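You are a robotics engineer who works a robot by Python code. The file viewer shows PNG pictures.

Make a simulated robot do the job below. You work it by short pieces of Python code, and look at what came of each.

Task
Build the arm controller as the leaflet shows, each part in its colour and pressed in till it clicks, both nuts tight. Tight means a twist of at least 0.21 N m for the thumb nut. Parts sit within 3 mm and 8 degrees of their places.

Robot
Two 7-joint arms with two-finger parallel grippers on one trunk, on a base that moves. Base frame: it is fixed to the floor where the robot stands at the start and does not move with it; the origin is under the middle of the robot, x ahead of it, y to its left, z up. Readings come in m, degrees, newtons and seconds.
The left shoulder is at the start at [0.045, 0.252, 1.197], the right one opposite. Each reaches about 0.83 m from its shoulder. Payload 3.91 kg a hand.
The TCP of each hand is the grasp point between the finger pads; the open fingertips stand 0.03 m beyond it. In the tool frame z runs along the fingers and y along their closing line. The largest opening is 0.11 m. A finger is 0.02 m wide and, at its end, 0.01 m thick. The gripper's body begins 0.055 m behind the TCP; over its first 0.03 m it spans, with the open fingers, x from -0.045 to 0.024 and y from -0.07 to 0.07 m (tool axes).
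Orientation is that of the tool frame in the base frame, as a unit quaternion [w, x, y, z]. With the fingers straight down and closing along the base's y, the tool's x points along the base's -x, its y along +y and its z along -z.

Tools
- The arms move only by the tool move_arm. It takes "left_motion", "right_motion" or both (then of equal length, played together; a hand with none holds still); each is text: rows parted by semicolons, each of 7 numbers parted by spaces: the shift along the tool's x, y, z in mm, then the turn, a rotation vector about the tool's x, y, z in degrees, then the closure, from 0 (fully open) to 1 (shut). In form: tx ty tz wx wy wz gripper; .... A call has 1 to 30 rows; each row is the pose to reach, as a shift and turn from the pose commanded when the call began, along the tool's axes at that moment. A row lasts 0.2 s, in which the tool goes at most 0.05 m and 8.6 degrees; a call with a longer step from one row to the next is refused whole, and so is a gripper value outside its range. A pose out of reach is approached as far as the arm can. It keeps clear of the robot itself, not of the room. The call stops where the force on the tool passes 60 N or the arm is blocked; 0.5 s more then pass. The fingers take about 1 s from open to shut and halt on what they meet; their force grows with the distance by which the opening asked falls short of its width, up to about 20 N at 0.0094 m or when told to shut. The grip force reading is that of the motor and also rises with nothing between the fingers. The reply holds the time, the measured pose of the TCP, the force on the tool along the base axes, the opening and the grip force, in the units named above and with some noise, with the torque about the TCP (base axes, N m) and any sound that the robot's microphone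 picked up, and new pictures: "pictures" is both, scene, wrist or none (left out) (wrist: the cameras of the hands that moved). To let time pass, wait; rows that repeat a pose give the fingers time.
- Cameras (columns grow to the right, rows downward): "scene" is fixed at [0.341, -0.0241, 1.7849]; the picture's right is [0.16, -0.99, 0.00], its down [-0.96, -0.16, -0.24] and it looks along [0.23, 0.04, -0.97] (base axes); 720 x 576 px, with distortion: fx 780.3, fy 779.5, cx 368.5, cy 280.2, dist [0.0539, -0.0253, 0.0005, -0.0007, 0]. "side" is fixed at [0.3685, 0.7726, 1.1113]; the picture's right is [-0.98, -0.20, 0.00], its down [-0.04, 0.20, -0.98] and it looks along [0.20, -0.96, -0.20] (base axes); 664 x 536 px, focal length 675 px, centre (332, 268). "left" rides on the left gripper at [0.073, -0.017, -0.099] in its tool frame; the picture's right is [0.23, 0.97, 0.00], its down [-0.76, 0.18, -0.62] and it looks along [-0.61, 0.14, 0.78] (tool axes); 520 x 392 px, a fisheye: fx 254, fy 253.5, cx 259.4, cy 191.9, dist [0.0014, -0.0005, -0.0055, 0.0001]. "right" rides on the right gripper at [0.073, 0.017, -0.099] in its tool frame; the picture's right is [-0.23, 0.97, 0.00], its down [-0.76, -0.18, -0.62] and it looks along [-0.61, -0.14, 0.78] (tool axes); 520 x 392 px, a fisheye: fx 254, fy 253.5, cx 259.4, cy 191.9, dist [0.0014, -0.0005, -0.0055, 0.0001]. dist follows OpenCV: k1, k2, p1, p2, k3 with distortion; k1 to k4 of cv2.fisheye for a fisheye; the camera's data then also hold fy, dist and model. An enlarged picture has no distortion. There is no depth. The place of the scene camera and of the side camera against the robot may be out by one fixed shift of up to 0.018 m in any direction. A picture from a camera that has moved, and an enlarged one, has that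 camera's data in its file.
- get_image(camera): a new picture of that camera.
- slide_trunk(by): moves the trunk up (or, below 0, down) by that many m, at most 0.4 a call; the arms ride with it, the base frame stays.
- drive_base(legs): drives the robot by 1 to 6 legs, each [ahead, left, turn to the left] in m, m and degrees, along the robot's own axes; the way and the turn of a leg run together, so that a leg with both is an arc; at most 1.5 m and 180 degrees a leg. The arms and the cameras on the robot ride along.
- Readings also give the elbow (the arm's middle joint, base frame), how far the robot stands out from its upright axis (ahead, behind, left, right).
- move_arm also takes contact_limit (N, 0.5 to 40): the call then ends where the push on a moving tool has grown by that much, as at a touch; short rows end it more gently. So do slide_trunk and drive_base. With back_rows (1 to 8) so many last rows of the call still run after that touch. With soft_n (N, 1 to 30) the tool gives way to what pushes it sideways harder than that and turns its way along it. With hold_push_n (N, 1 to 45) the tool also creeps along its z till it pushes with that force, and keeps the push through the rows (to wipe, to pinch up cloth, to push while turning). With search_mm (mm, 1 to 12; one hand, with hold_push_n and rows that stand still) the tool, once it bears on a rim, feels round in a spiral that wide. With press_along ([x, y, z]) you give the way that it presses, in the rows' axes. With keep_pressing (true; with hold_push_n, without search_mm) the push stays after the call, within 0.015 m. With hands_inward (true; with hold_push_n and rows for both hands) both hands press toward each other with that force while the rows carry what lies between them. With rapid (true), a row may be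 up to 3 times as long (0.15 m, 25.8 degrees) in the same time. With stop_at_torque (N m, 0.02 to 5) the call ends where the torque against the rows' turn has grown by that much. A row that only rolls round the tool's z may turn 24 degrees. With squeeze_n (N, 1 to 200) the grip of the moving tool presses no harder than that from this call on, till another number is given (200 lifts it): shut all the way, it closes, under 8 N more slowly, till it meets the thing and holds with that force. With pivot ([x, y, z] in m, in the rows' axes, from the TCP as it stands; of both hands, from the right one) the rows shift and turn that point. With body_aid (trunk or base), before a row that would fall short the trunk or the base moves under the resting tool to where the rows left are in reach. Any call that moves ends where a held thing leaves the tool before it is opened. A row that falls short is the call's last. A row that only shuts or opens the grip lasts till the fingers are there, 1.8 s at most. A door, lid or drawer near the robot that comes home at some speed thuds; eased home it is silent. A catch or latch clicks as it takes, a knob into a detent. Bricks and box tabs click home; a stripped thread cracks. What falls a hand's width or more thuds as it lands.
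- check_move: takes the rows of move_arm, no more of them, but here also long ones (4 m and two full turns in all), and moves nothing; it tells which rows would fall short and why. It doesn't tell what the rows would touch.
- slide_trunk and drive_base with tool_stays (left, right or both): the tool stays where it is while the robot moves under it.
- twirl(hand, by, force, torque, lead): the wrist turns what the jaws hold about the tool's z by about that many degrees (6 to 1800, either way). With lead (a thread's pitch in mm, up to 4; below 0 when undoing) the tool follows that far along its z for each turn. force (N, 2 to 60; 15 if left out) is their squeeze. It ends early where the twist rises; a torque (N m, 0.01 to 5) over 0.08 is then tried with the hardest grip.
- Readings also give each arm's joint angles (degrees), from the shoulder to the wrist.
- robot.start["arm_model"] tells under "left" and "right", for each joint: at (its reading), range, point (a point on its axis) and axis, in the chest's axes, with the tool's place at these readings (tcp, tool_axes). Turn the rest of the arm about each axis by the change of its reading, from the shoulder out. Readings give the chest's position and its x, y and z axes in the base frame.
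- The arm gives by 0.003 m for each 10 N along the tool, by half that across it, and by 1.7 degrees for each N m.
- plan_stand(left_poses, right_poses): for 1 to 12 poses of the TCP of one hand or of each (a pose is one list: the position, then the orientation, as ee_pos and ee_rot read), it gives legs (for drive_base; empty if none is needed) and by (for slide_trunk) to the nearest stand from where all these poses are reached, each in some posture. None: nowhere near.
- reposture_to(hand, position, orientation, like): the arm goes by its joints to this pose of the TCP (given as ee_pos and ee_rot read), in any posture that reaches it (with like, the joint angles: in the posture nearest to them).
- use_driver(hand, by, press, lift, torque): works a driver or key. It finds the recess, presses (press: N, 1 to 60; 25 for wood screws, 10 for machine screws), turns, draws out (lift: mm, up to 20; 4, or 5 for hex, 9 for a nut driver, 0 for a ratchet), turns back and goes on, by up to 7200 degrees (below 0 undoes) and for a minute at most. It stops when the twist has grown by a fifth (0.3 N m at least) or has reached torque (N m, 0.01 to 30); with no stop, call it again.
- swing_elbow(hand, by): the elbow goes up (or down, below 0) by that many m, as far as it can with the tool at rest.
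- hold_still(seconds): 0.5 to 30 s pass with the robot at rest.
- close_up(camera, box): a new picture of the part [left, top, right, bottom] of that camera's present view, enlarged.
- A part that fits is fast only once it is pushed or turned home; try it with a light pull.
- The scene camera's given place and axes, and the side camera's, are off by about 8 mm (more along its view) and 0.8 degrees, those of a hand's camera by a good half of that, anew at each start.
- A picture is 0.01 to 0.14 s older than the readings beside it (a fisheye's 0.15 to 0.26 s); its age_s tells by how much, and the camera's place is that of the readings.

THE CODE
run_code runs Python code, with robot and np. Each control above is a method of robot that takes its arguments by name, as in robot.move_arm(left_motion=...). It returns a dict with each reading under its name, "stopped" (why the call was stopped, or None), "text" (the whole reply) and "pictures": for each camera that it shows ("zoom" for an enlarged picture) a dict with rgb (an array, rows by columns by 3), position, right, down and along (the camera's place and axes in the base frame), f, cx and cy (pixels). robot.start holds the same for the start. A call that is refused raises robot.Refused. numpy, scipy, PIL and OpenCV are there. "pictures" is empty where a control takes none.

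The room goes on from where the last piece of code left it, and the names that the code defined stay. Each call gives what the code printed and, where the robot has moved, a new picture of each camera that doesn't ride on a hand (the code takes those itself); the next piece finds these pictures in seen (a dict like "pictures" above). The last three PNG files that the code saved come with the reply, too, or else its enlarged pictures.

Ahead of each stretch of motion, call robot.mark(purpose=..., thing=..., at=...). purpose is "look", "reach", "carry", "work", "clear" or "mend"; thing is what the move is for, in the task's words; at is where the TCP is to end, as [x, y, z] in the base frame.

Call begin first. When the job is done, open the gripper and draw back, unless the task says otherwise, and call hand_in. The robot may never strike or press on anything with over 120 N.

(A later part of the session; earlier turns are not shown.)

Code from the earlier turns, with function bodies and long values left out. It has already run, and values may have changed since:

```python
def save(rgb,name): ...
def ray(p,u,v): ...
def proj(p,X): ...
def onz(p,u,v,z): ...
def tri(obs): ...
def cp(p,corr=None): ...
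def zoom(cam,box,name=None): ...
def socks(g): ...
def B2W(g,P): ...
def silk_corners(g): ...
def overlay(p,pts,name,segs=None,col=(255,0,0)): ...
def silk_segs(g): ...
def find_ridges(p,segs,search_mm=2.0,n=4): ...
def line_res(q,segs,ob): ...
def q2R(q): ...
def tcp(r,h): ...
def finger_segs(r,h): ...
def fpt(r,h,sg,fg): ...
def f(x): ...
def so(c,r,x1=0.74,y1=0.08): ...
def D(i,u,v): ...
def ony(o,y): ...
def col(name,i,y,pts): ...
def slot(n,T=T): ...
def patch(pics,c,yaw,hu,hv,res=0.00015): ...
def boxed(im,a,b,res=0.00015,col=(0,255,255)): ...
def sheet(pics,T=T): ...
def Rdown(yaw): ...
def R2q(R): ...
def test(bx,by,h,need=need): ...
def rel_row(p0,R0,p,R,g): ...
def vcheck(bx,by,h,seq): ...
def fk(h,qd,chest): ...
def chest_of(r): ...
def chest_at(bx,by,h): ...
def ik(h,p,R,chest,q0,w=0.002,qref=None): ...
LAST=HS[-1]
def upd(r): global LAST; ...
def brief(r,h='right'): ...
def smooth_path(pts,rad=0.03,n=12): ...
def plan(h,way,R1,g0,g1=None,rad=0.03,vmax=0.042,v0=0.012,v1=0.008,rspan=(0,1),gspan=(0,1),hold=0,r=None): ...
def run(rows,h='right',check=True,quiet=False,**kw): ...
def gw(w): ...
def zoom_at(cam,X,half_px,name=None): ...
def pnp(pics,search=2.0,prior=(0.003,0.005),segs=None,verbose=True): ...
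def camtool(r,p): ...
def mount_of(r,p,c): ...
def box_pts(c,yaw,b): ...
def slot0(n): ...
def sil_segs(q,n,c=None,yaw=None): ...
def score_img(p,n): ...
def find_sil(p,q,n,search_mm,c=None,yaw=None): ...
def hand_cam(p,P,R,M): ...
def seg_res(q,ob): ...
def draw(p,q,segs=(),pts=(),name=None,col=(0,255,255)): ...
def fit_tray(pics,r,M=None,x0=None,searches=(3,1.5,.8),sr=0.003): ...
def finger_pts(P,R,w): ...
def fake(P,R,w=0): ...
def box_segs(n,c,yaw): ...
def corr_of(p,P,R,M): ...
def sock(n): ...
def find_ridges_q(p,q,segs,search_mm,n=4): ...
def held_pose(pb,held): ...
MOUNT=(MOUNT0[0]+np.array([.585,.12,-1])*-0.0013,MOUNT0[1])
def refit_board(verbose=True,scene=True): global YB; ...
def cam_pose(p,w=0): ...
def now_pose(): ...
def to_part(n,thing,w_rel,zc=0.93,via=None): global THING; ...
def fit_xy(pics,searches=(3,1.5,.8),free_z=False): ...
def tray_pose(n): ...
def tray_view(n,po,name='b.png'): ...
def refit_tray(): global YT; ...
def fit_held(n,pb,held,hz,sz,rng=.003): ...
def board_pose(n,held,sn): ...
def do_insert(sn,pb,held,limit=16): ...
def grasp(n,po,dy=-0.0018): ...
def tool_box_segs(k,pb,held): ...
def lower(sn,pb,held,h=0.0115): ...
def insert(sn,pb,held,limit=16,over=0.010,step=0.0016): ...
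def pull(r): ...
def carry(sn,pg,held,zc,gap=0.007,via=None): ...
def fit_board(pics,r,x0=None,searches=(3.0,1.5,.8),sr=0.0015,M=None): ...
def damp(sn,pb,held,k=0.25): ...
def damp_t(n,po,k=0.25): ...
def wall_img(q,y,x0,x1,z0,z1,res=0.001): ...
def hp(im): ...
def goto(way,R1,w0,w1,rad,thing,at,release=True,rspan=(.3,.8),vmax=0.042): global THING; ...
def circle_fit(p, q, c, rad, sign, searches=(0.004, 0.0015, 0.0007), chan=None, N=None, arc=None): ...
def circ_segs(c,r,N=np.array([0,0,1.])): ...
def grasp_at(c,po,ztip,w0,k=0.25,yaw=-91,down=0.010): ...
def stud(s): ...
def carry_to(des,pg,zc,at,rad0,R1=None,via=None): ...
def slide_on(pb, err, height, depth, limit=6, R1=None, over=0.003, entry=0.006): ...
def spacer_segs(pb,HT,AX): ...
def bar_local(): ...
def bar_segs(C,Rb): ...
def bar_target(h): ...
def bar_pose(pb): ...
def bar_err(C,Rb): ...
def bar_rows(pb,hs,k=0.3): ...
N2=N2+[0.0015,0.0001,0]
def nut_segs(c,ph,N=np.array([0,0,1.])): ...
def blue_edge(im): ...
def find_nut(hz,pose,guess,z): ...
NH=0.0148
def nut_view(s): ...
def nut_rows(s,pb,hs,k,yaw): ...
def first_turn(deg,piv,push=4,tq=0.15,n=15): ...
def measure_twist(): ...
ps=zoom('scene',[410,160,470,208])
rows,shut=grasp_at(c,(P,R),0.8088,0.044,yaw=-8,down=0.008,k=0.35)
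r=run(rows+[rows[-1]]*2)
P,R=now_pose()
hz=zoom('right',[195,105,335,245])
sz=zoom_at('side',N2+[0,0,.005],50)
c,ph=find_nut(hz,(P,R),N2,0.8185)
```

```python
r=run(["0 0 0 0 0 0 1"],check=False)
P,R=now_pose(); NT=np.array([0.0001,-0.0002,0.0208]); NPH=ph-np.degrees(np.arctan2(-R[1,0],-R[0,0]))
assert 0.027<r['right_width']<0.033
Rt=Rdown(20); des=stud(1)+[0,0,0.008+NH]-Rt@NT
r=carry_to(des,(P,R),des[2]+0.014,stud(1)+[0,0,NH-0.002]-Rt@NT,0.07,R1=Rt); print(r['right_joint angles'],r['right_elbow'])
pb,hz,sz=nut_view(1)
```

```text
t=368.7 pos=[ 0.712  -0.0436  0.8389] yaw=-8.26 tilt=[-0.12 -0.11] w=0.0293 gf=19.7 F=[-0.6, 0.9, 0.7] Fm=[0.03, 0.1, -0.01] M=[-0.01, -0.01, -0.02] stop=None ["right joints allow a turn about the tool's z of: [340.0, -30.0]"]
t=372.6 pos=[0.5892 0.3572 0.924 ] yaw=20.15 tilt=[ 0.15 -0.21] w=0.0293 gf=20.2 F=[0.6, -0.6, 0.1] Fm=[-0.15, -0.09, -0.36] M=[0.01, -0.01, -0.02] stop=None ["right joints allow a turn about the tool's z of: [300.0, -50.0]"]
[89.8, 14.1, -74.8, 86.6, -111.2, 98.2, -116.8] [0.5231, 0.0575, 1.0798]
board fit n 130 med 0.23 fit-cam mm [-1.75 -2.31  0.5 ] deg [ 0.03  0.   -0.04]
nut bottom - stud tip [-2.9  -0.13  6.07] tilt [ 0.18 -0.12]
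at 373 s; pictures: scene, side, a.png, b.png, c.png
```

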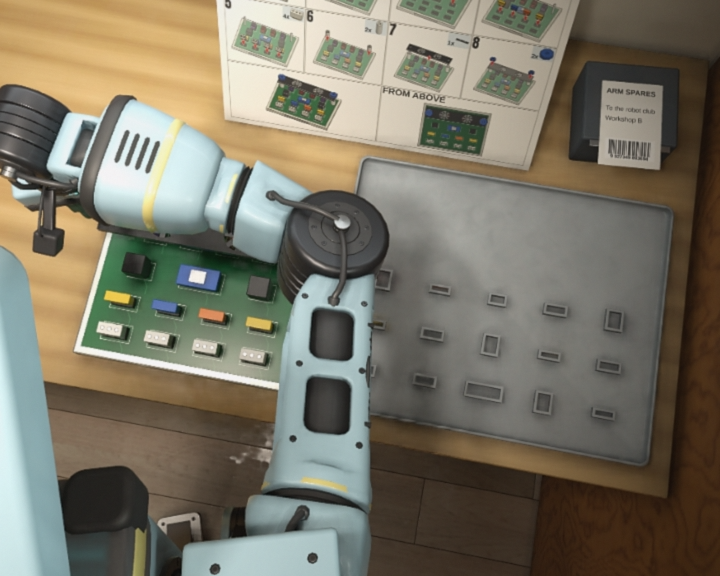

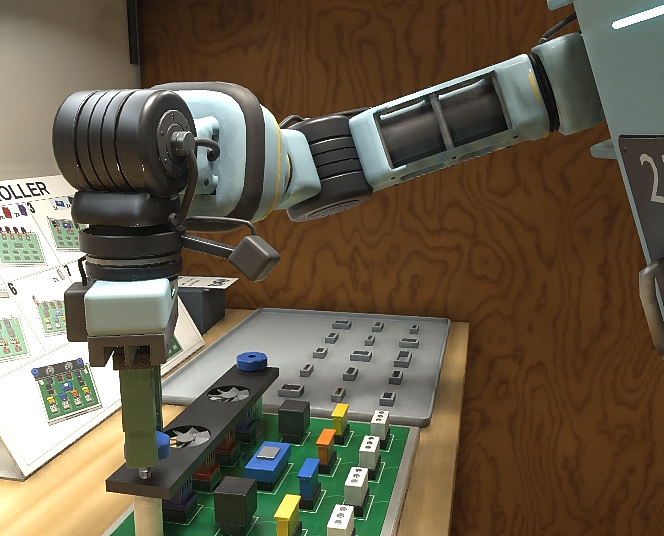

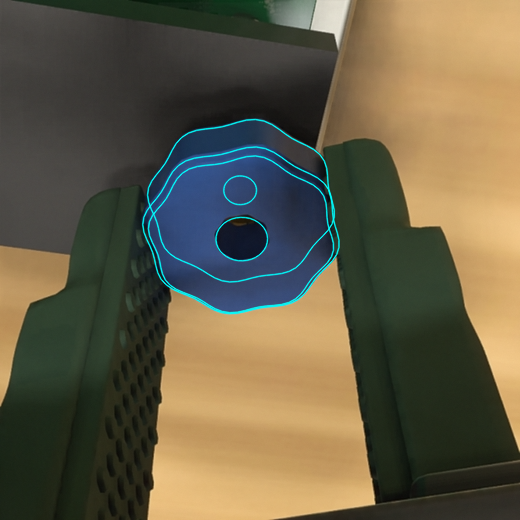

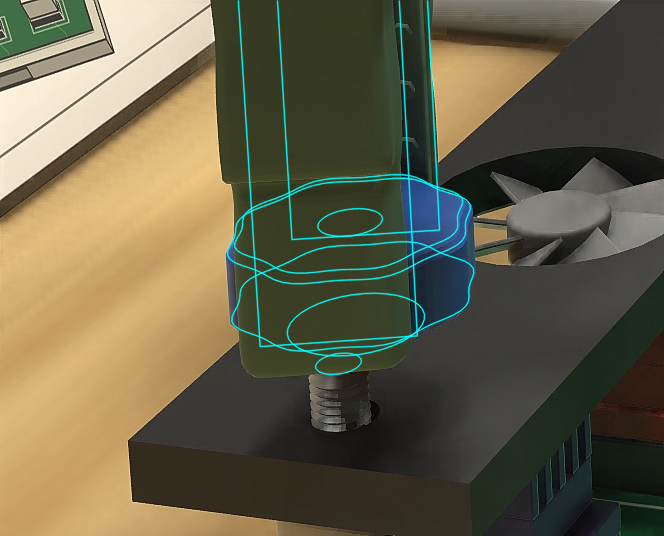

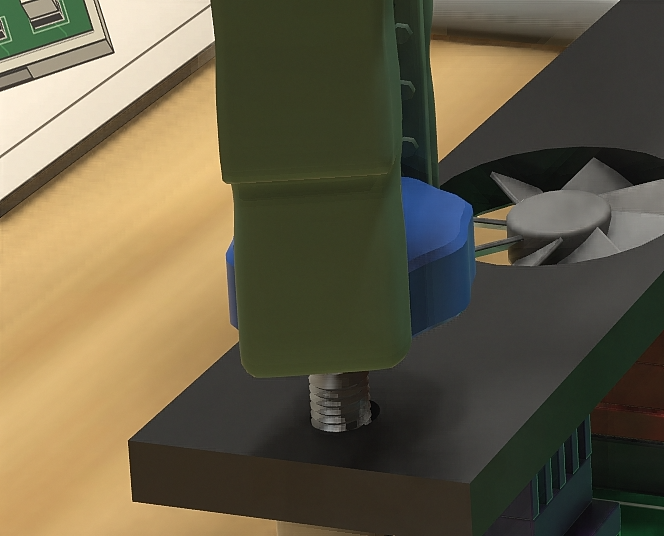

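```python
r=run(nut_rows(1,pb,[0.005,0.0035,0.0025,0.0025,0.0025,0.0025],0.35,20),check=False)
pb,hz,sz=nut_view(1)
e=(pb[0]+pb[1]@NT-stud(1))*1000
if np.hypot(e[0],e[1])<1.8:
    robot.mark(purpose='work',thing='thumb nut',at=[float(v) for v in stud(1)+[0,0,NH-0.0078+0.0208]])
    h=e[2]/1000-NH
    r=run(nut_rows(1,pb,list(np.arange(h-0.001,-0.0068,-0.001)),0.4,20),check=False,contact_limit=4)
    pb,hz,sz=nut_view(1)
```

```text
t=373.9 pos=[0.5919 0.3562 0.9198] yaw=19.70 tilt=[-0.3  -0.28] w=0.0293 gf=20.1 F=[0.2, 0.8, 0.6] Fm=[0.33, -0.11, -0.09] M=[0.0, -0.01, 0.04] stop=None ["right joints allow a turn about the tool's z of: [300.0, -50.0]"]
board fit n 127 med 0.25 fit-cam mm [-2.7  -1.68  1.59] deg [ 0.04 -0.01 -0.03]
nut bottom - stud tip [-1.08 -0.97  1.66] tilt [-0.34 -0.21]
t=375.4 pos=[0.5911 0.3571 0.9158] yaw=20.17 tilt=[0.3  0.29] w=0.0293 gf=19.7 F=[1.0, 0.7, 1.1] Fm=None M=[0.02, -0.04, -0.02] stop=stopped in row 5 (right hand): the force on the tool changed by as much as was asked; the commanded pose now lies on the row's line, as far along as the tool got ["right joints allow a turn about the tool's z of: [300.0, -50.0]", "stopped in row 5 (right hand): the force on the tool changed by as much as was asked; the commanded pose now lies on the row's line, as far along as the tool got"]
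board fit n 118 med 0.26 fit-cam mm [-1.78 -0.2   0.04] deg [0.02 0.06 0.08]
nut bottom - stud tip [-0.02 -0.   -1.64] tilt [0.18 0.43]
at 375 s; pictures: scene, side, a.png, b.png, c.png
```

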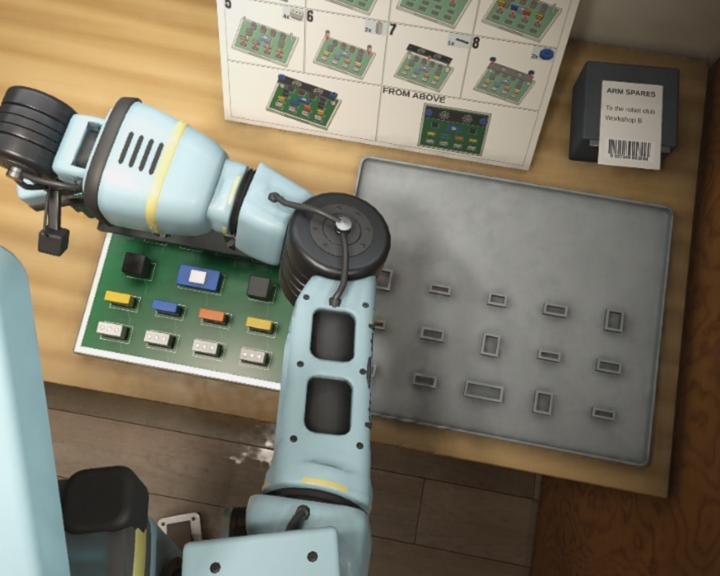

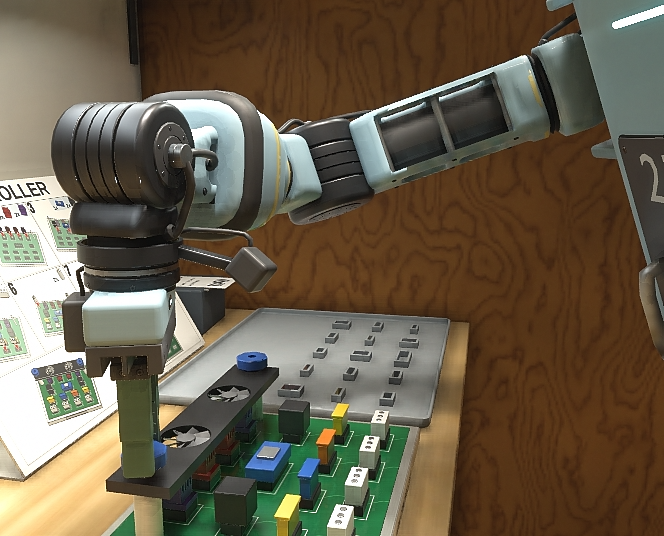

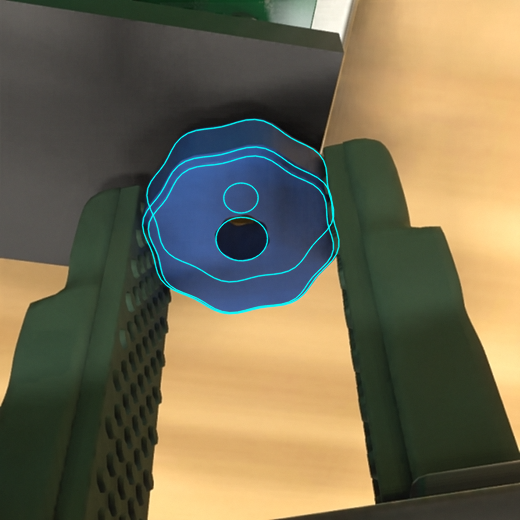

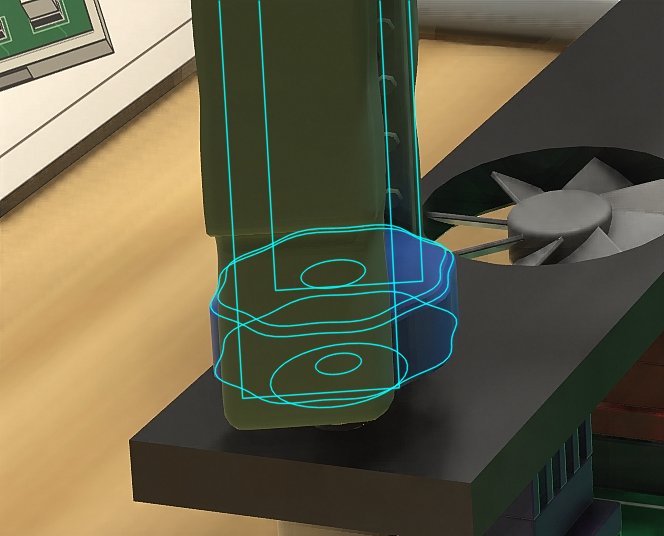

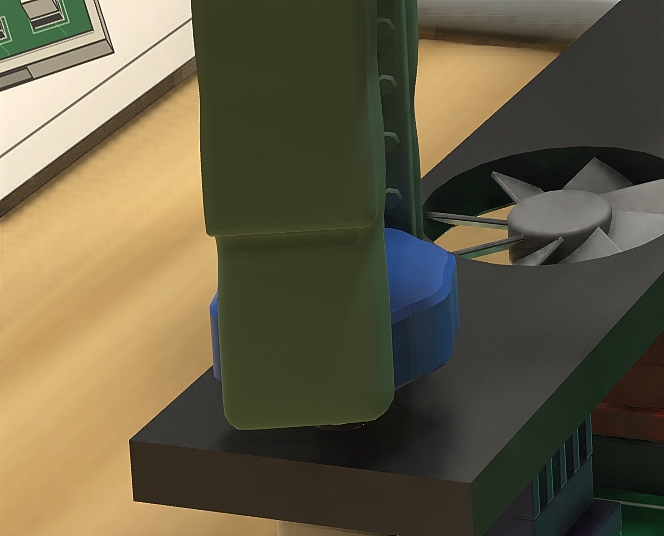

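```python
sz0=zoom('side',[105,430,185,494])
r=first_turn(270,[0.0002,-0.0002,0.0]); print(r['right_joint angles'],r['right_elbow'])
sz1=zoom('side',[105,430,185,494]); save(np.hstack([sz0['rgb'],sz1['rgb']]),'a.png')
```

```text
every row is in reach
t=379.0 pos=[0.5907 0.357  0.9145] yaw=109.95 tilt=[-0.09  0.07] w=0.0293 gf=19.9 F=[-1.4, 2.0, 3.5] Fm=None M=[-0.01, 0.2, 0.04] stop=None ["right joints allow a turn about the tool's z of: [30.0, -320.0]"]
[69.5, 3.0, -45.9, 85.7, -140.8, 116.6, 137.9] [0.4656, 0.0989, 0.9859]
at 379 s; pictures: scene, side, a.png
```

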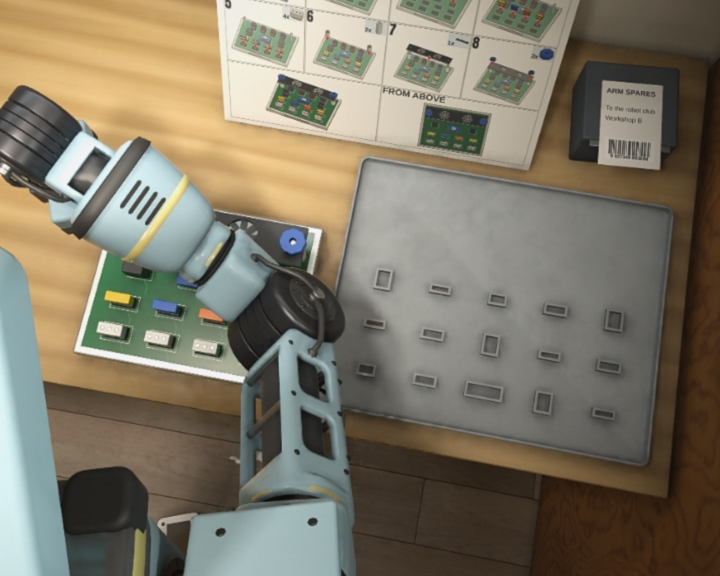

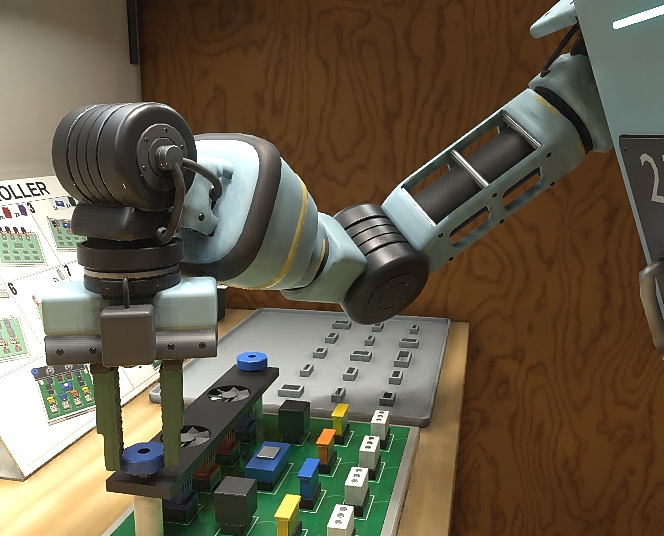

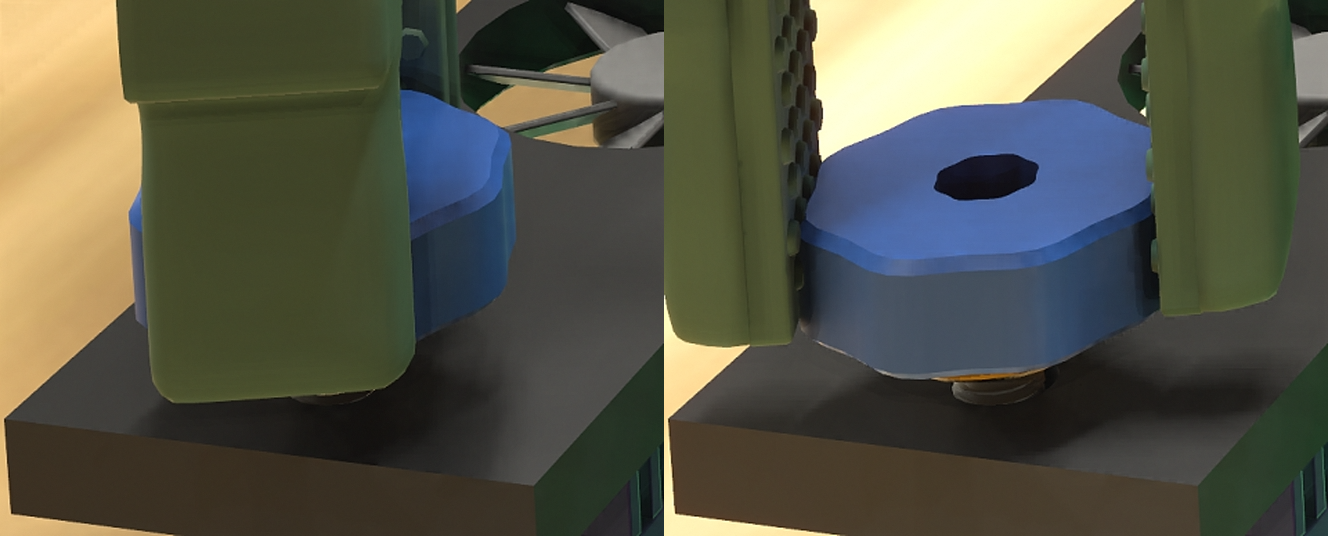

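```python
g=gw(0.043)
rows=[f"0 0 0 0 0 0 {g:.3f}"]+[f"0 0 0 0 0 {-22.5*k:.1f} {g:.3f}" for k in range(1,11)]
r=run(rows); print(r['right_joint angles'],r['right_elbow'])
r=upd(robot.twirl(hand='right',by=1800,force=12,torque=0.30,lead=1.25)); brief(r); print(r['right_joint angles'],r['right_elbow'])
sz1=zoom('side',[105,430,185,494],'a.png'); refit_board()
```

```text
t=382.0 pos=[0.5906 0.357  0.914 ] yaw=-24.82 tilt=[0.16 0.2 ] w=0.0433 gf=0.1 F=[-0.3, 0.2, -0.4] Fm=None M=[0.0, 0.03, 0.02] stop=None ["right joints allow a turn about the tool's z of: [250.0, -100.0]"]
[96.9, 15.7, -86.4, 85.9, -103.2, 88.6, -70.2] [0.5354, 0.0519, 1.1127]
t=441.2 pos=[0.5899 0.3568 0.9097] yaw=104.86 tilt=[ 0.5  -0.67] w=0.0451 gf=0.1 F=[0.8, -0.1, -0.9] Fm=[-0.11, 0.24, -0.09] M=[0.03, -0.03, -0.02] stop=None ['fingers rolled: 1130.0', 'strokes: 7']
[83.0, 12.0, -67.7, 85.4, -119.5, 102.6, 155.2] [0.5085, 0.0671, 1.0473]
board 0.5217 0.2435 -1.42 n 160 med 0.4
at 441 s; pictures: scene, side, a.png
```

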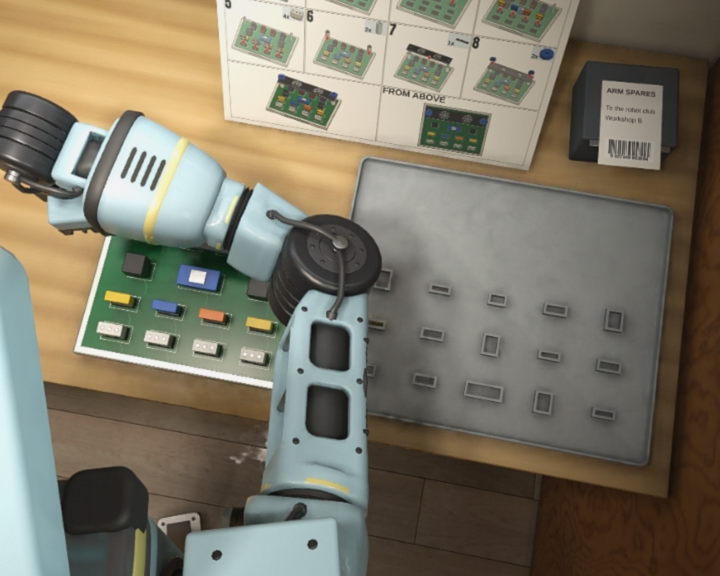

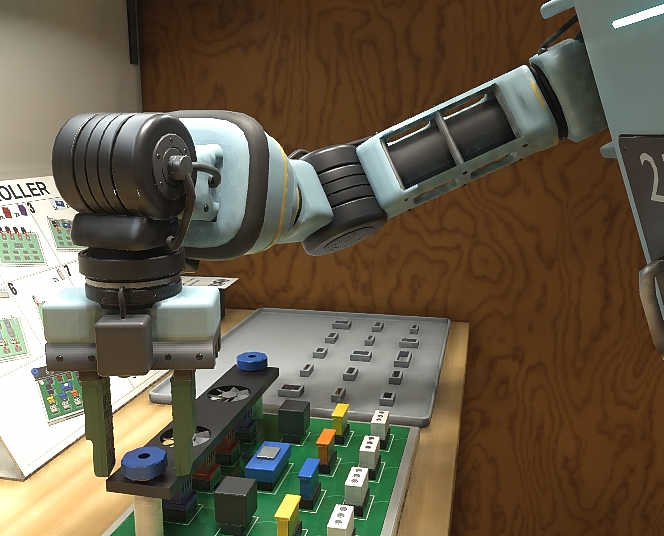

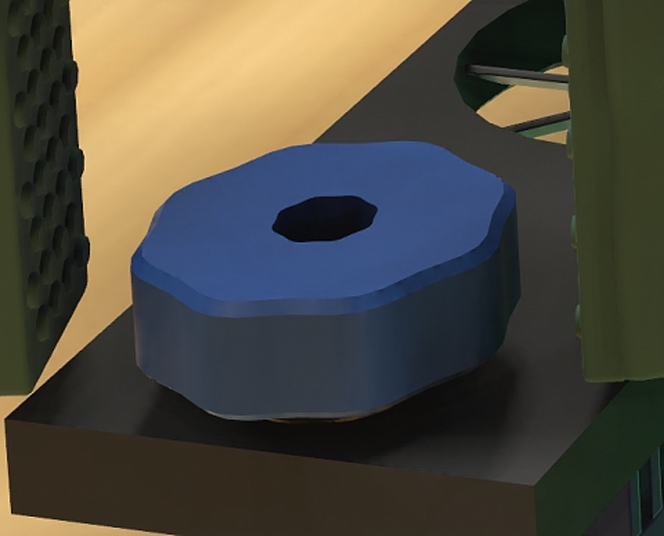

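```python
print('nut top',ony((cp(sz1),325,218),stud(1)[1]))
r=upd(robot.twirl(hand='right',by=720,force=12,torque=0.30,lead=1.25)); brief(r); print(r['right_joint angles'],r['right_elbow'])
sz1=zoom('side',[105,430,185,494],'a.png'); refit_board()
```

```text
nut top [0.5896 0.3569 0.8897]
t=463.2 pos=[0.5897 0.3569 0.9076] yaw=-90.49 tilt=[ 0.16 -0.65] w=0.0455 gf=0.1 F=[1.0, 0.3, 0.5] Fm=[0.1, -0.19, -0.14] M=[0.0, 0.01, -0.04] stop=the twist at the wrist rose to the torque asked for ['fingers rolled: 55.0', 'strokes: 2', 'stopped: the twist at the wrist rose to the torque asked for']
[95.0, 14.7, -84.6, 84.9, -105.3, 90.7, -5.0] [0.5349, 0.0568, 1.1066]
board 0.5217 0.2435 -1.41 n 159 med 0.39
at 463 s; pictures: scene, side, a.png
```

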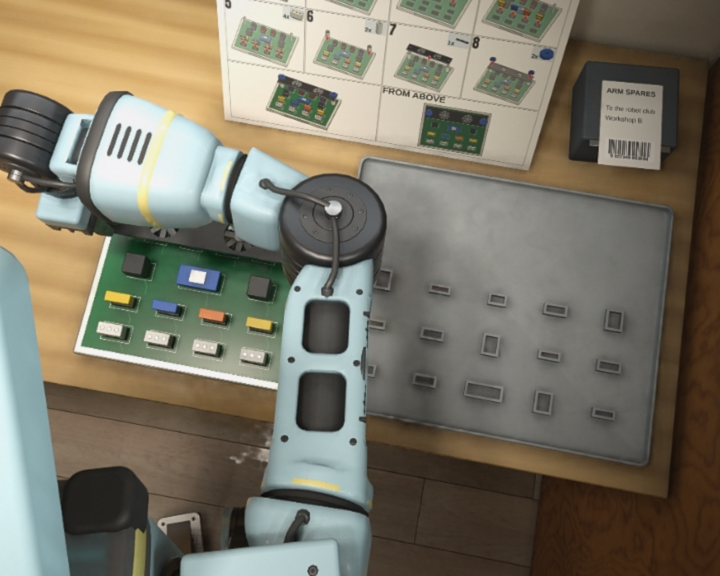

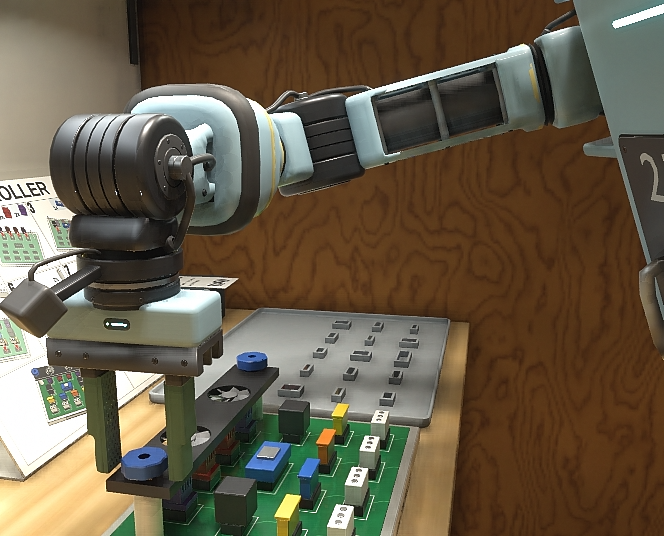

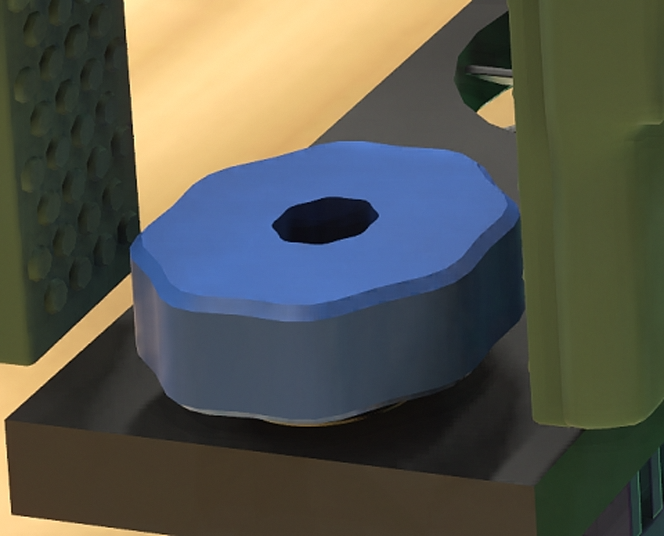

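```python
print(LAST['text'] if isinstance(LAST,dict) and 'text' in LAST else LAST)
P,R=now_pose(); print(P,R)
zoom('side',[150,150,450,400],'s0.png')
```

```text
clock: 463.2
left_ee_pos: [0.2331, 0.7669, 1.009]
left_ee_rot: [-0.001, -0.261, 0.965, 0.0]
left_wrist_force: [-0.6, 0.0, -0.5]
left_mean force: [-0.12, 0.01, 0.05]
left_moment: [0.02, 0.0, 0.0]
left_width: 0.1099
left_gripper_force: 0.0
left_joint angles: [90.5, 108.0, -72.2, 135.8, -86.7, 84.7, -136.2]
left_elbow: [-0.0712, 0.8106, 1.2287]
right_ee_pos: [0.5897, 0.3569, 0.9076]
right_ee_rot: [0.005, 0.71, 0.704, -0.003]
right_wrist_force: [1.0, 0.3, 0.5]
right_mean force: [0.1, -0.19, -0.14]
right_moment: [0.0, 0.01, -0.04]
right_width: 0.0455
right_gripper_force: 0.1
right_joint angles: [95.0, 14.7, -84.6, 84.9, -105.3, 90.7, -5.0]
right_elbow: [0.5349, 0.0568, 1.1066]
trunk travel left (down, up): [-0.45, 0.064]
robot x, y, heading: [0.1001, 0.2575, 15.1]
stands out: [0.56, 0.28, 0.646, 0.373]
chest position: [0.1274, 0.2648, 1.1994]
chest axes: [[0.9034, 0.2448, -0.3521], [-0.2615, 0.9652, 0.0], [0.3398, 0.0921, 0.936]]
fingers rolled: 55.0
strokes: 2
stopped: the twist at the wrist rose to the torque asked for
[0.591  0.359  0.9086] [[ 0.0059  1.      0.0027]
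 [ 0.9999 -0.0058 -0.0117]
 [-0.0117  0.0027 -0.9999]]
at 463 s; pictures: s0.png
```

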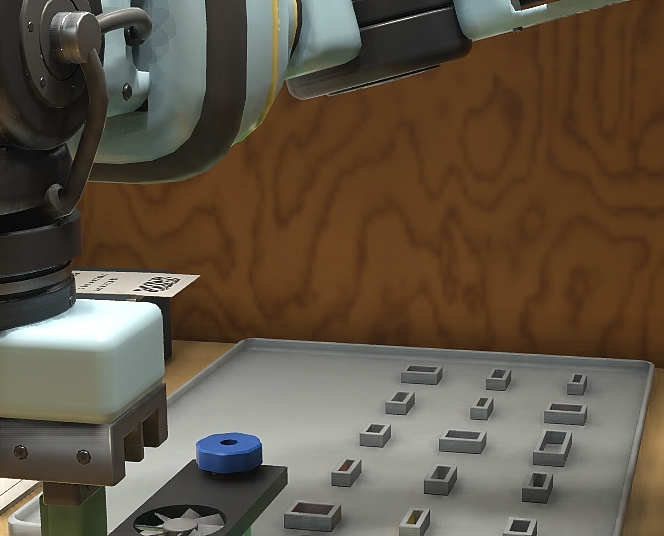

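```python
robot.mark(purpose='work',thing='left thumb nut',at=[0.590,0.357,0.908])
r=measure_twist()
print(r['text'])
```

```text
t=465.0 pos=[0.5897 0.3569 0.9076] yaw=-92.43 tilt=[ 0.07 -0.73] w=0.0292 gf=19.8 F=[0.5, 0.4, -0.1] Fm=[0.53, -0.09, 0.71] M=[-0.14, -0.04, 0.26] stop=None ["right joints allow a turn about the tool's z of: [190.0, -170.0]"]
twist about z [0.26, 0.18, 0.15]
clock: 465.0
left_ee_pos: [0.2331, 0.7669, 1.009]
left_ee_rot: [-0.001, -0.261, 0.965, 0.0]
left_wrist_force: [-1.5, -0.7, 0.6]
left_mean force: [-0.08, -0.5, -0.16]
left_moment: [-0.03, -0.03, 0.01]
left_width: 0.1099
left_gripper_force: 0.0
left_joint angles: [90.5, 108.0, -72.2, 135.8, -86.7, 84.7, -136.2]
left_elbow: [-0.0712, 0.8106, 1.2287]
right_ee_pos: [0.5897, 0.3569, 0.9076]
right_ee_rot: [0.005, 0.722, 0.692, -0.004]
right_wrist_force: [0.5, 0.4, -0.1]
right_mean force: [0.53, -0.09, 0.71]
right_moment: [-0.14, -0.04, 0.26]
right_width: 0.0292
right_gripper_force: 19.8
right_joint angles: [94.9, 14.7, -84.5, 84.9, -105.4, 90.8, -2.9]
right_elbow: [0.5302, 0.0569, 1.1071]
right joints allow a turn about the tool's z of: [190.0, -170.0]
trunk travel left (down, up): [-0.45, 0.064]
robot x, y, heading: [0.1001, 0.2575, 15.1]
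stands out: [0.562, 0.28, 0.646, 0.373]
chest position: [0.1275, 0.2648, 1.1994]
chest axes: [[0.9034, 0.2448, -0.3522], [-0.2615, 0.9652, 0.0], [0.3399, 0.0921, 0.9359]]
at 466 s; pictures: scene, side
```

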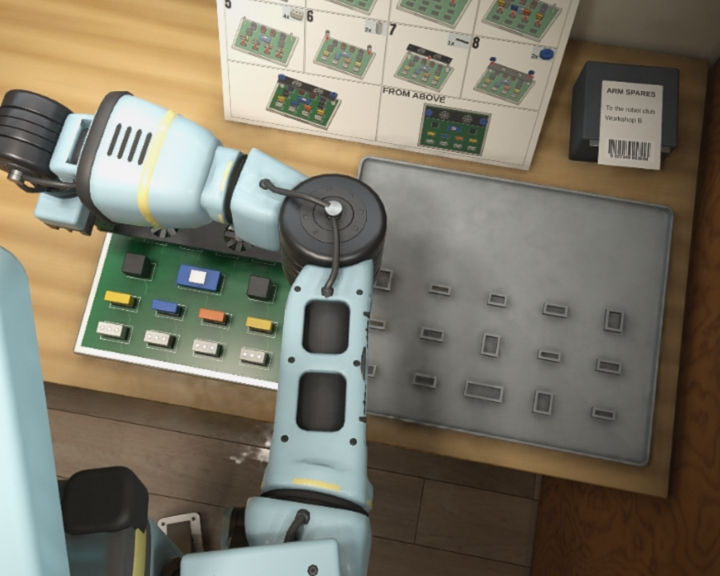

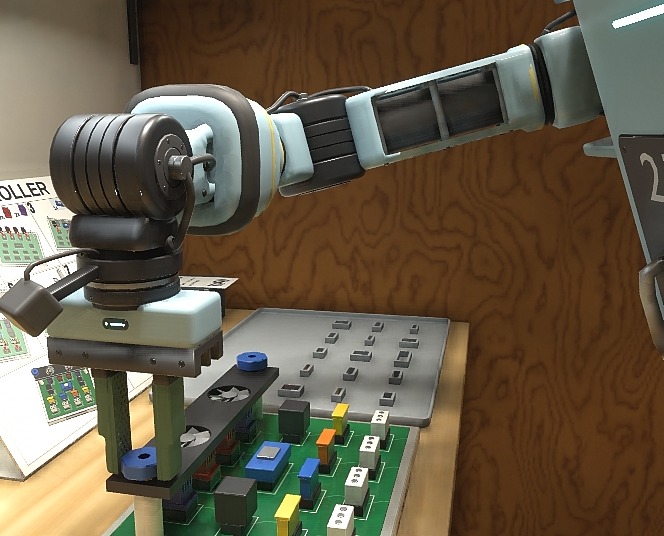

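```python
r=run(["0 0 0 0 0 1 1","0 0 0 0 0 2 1","0 0 0 0 0 2.3 1","0 0 0 0 0 2.3 1"],check=False,stop_at_torque=0.25)
print(r['right_moment'],r['stopped'])
print([l for l in r['text'].split('\n') if 'heard' in l or 'stopped' in l])
```

```text
t=466.9 pos=[0.5898 0.3569 0.9076] yaw=-94.13 tilt=[ 0.06 -0.57] w=0.0292 gf=20.0 F=[-1.0, -0.8, -0.2] Fm=None M=[-0.02, 0.05, -0.02] stop=stopped in row 3 (right hand): the torque grew by the amount asked; the commanded pose is now the measured one ["right joints allow a turn about the tool's z of: [190.0, -170.0]", 'stopped in row 3 (right hand): the torque grew by the amount asked; the commanded pose is now the measured one']
[-0.02, 0.05, -0.02] stopped in row 3 (right hand): the torque grew by the amount asked; the commanded pose is now the measured one
['stopped in row 3 (right hand): the torque grew by the amount asked; the commanded pose is now the measured one']
at 467 s; pictures: scene, side
```

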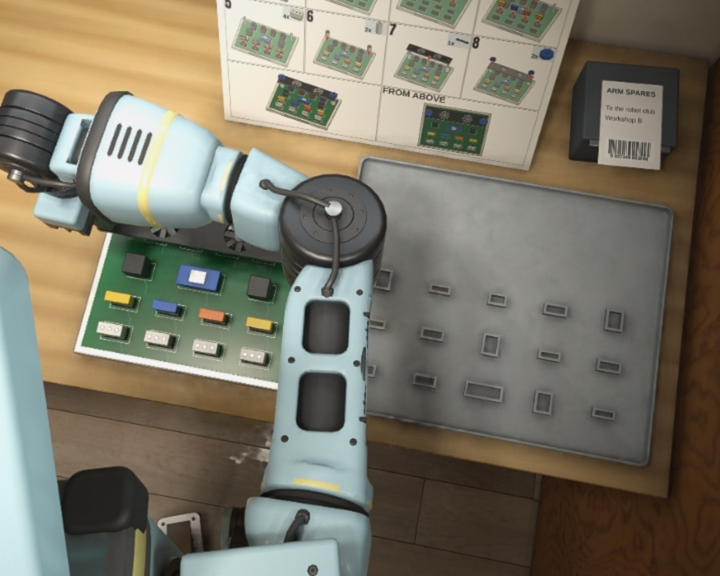

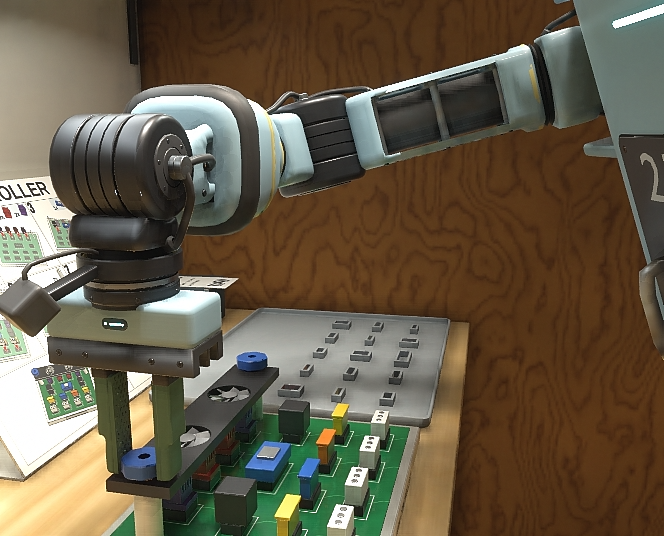

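```python
robot.mark(purpose='clear',thing='left thumb nut',at=[0.45,-0.05,1.02])
run([f"0 0 0 0 0 0 {gw(0.047):.3f}"],check=False)
P,R=now_pose(); print(P)
rows=plan('right',[[P[0],P[1],0.99],[0.45,-0.05,1.02]],Rdown(-80),gw(0.047),0,rad=0.04,gspan=(.3,.9),r=fake(P,R))
print(len(rows)); print(rows[:5])
r=run(rows)
print(r['right_elbow'])
```

```text
t=467.8 pos=[0.5898 0.3569 0.9076] yaw=-93.49 tilt=[-0.02 -0.81] w=0.0475 gf=0.0 F=[-0.1, -0.2, 0.5] Fm=[-0.1, 0.0, 0.36] M=[0.0, 0.01, 0.04] stop=None ["right joints allow a turn about the tool's z of: [190.0, -170.0]"]
[0.5907 0.3584 0.9082]
15
['-0.24 0.02 -17.60 -0.00 0.05 -0.90 0.5727', '-0.84 -0.00 -46.22 -0.00 0.11 -1.80 0.5727', '-18.27 -4.69 -78.28 -0.01 0.16 -2.70 0.5727', '-56.14 -15.17 -84.99 -0.01 0.21 -3.60 0.5727', '-94.86 -25.91 -87.26 -0.01 0.26 -4.50 0.5409']
Traceback (most recent call last):
  File "code117", line 6, in <module>
    r=run(rows)
  File "code23", line 39, in run
    if 'every row is in reach' not in t: raise RuntimeError(t)
                                         ^^^^^^^^^^^^^^^^^^^^^
RuntimeError: right hand would fall short: row 14, 15 (row 14: joint 4 at its end (1 is at the shoulder); short by 0.02 m and 1.0 degrees; the last pose is in reach with the trunk moved by 0.05 m; with body_aid the robot looks for a place from which the rows are in reach)
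at 468 s; pictures: scene, side
```

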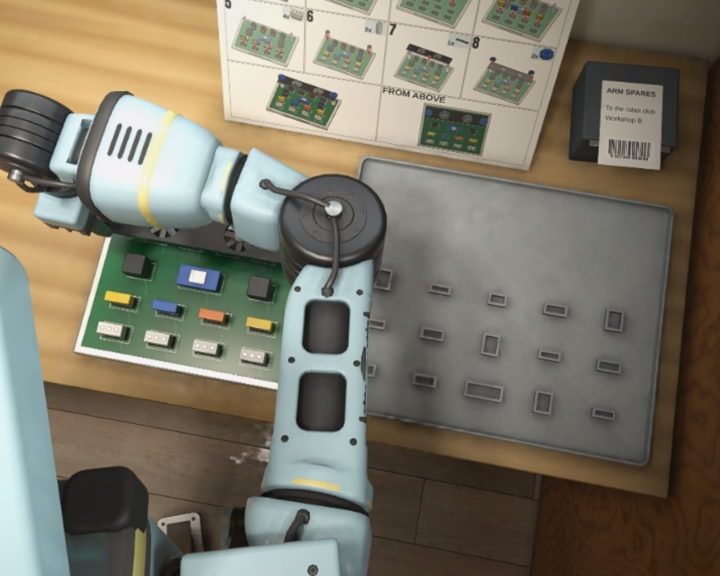

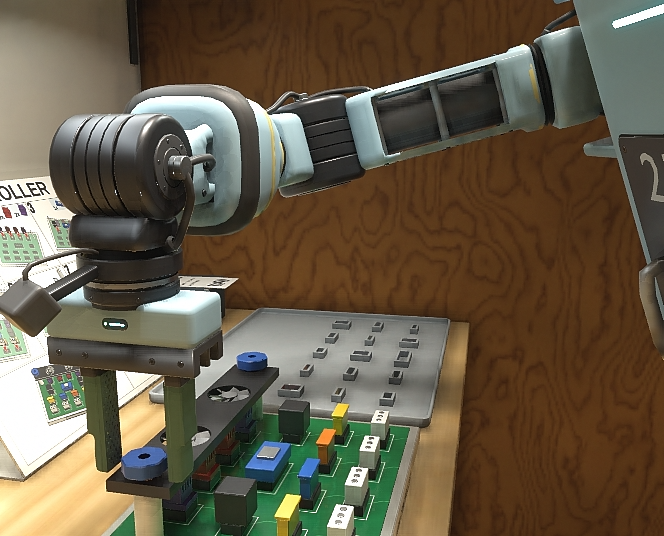

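```python
robot.mark(purpose='clear',thing='left thumb nut',at=[0.52,0.0,1.0])
P,R=now_pose()
rows=plan('right',[[P[0],P[1],0.99],[0.52,0.0,1.0]],Rdown(-92),gw(0.047),0,rad=0.04,gspan=(.3,.9),r=fake(P,R))
r=run(rows)
print(r['right_elbow'],[l for l in r['text'].split('\n') if 'heard' in l])
a=zoom('scene',[60,160,340,400],'a.png')
b=zoom('side',[60,320,440,536],'b.png')
c=zoom('scene',[225,50,545,175],'c.png')
```

```text
t=470.8 pos=[ 0.5181 -0.0019  0.9994] yaw=-92.11 tilt=[0.08 0.08] w=0.1101 gf=0.0 F=[0.1, 0.5, 0.0] Fm=None M=[0.03, 0.04, 0.02] stop=None ["right joints allow a turn about the tool's z of: [190.0, -150.0]"]
[0.3608, -0.2661, 1.1758] []
at 471 s; pictures: scene, side, a.png, b.png, c.png
```

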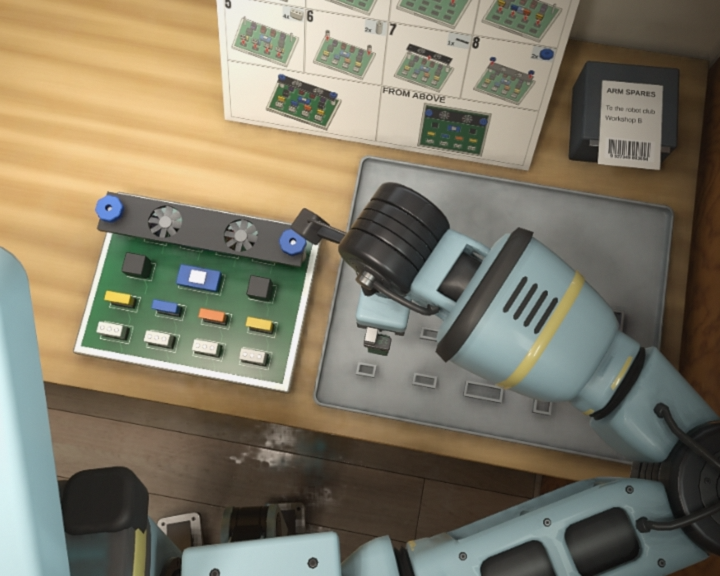

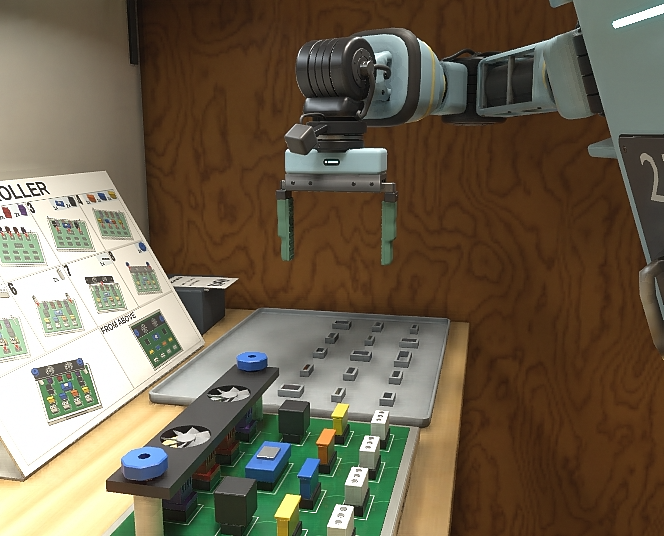

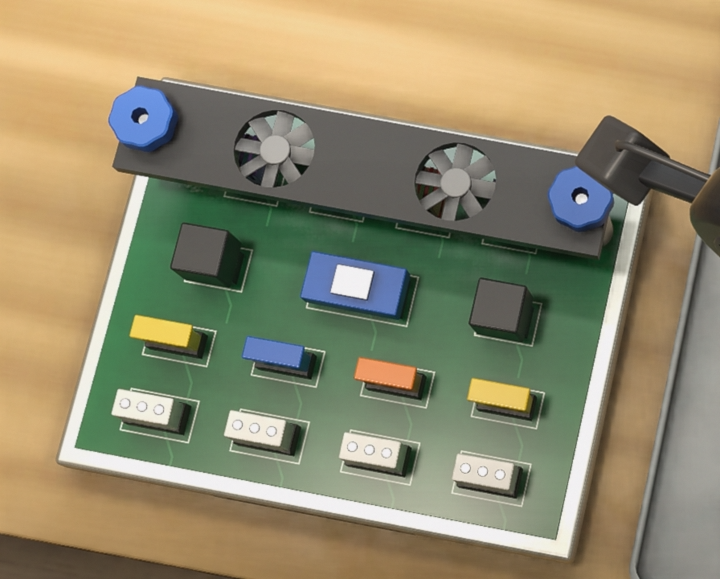

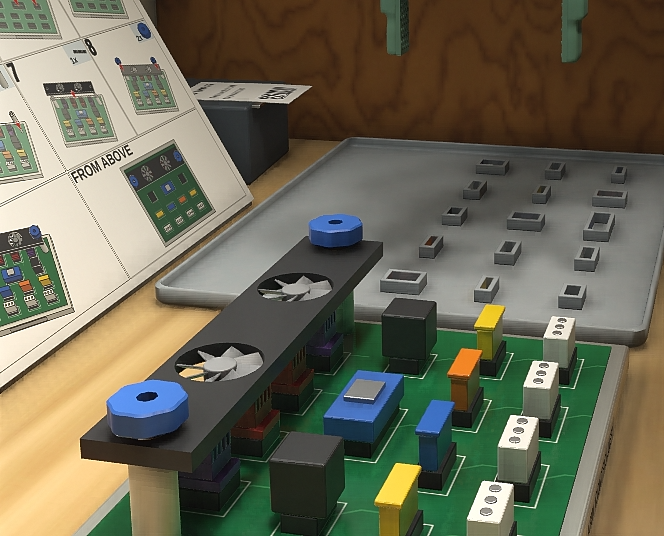

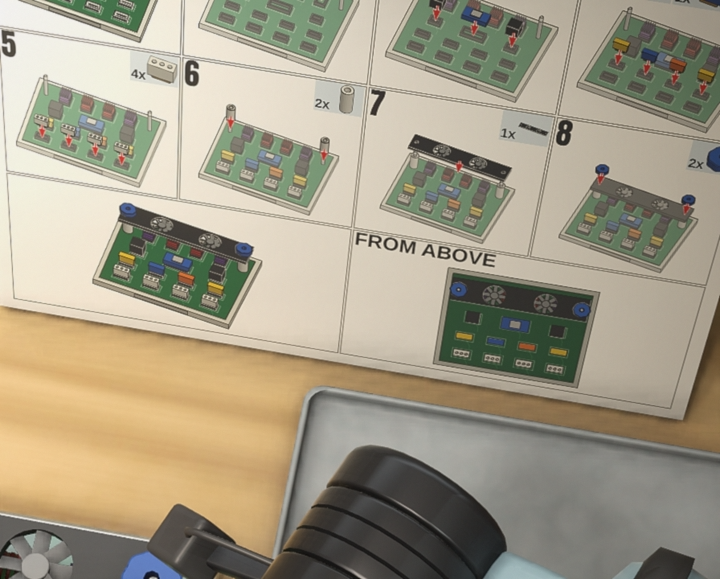

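Request:
hand_in()

```text
Handed in.
```

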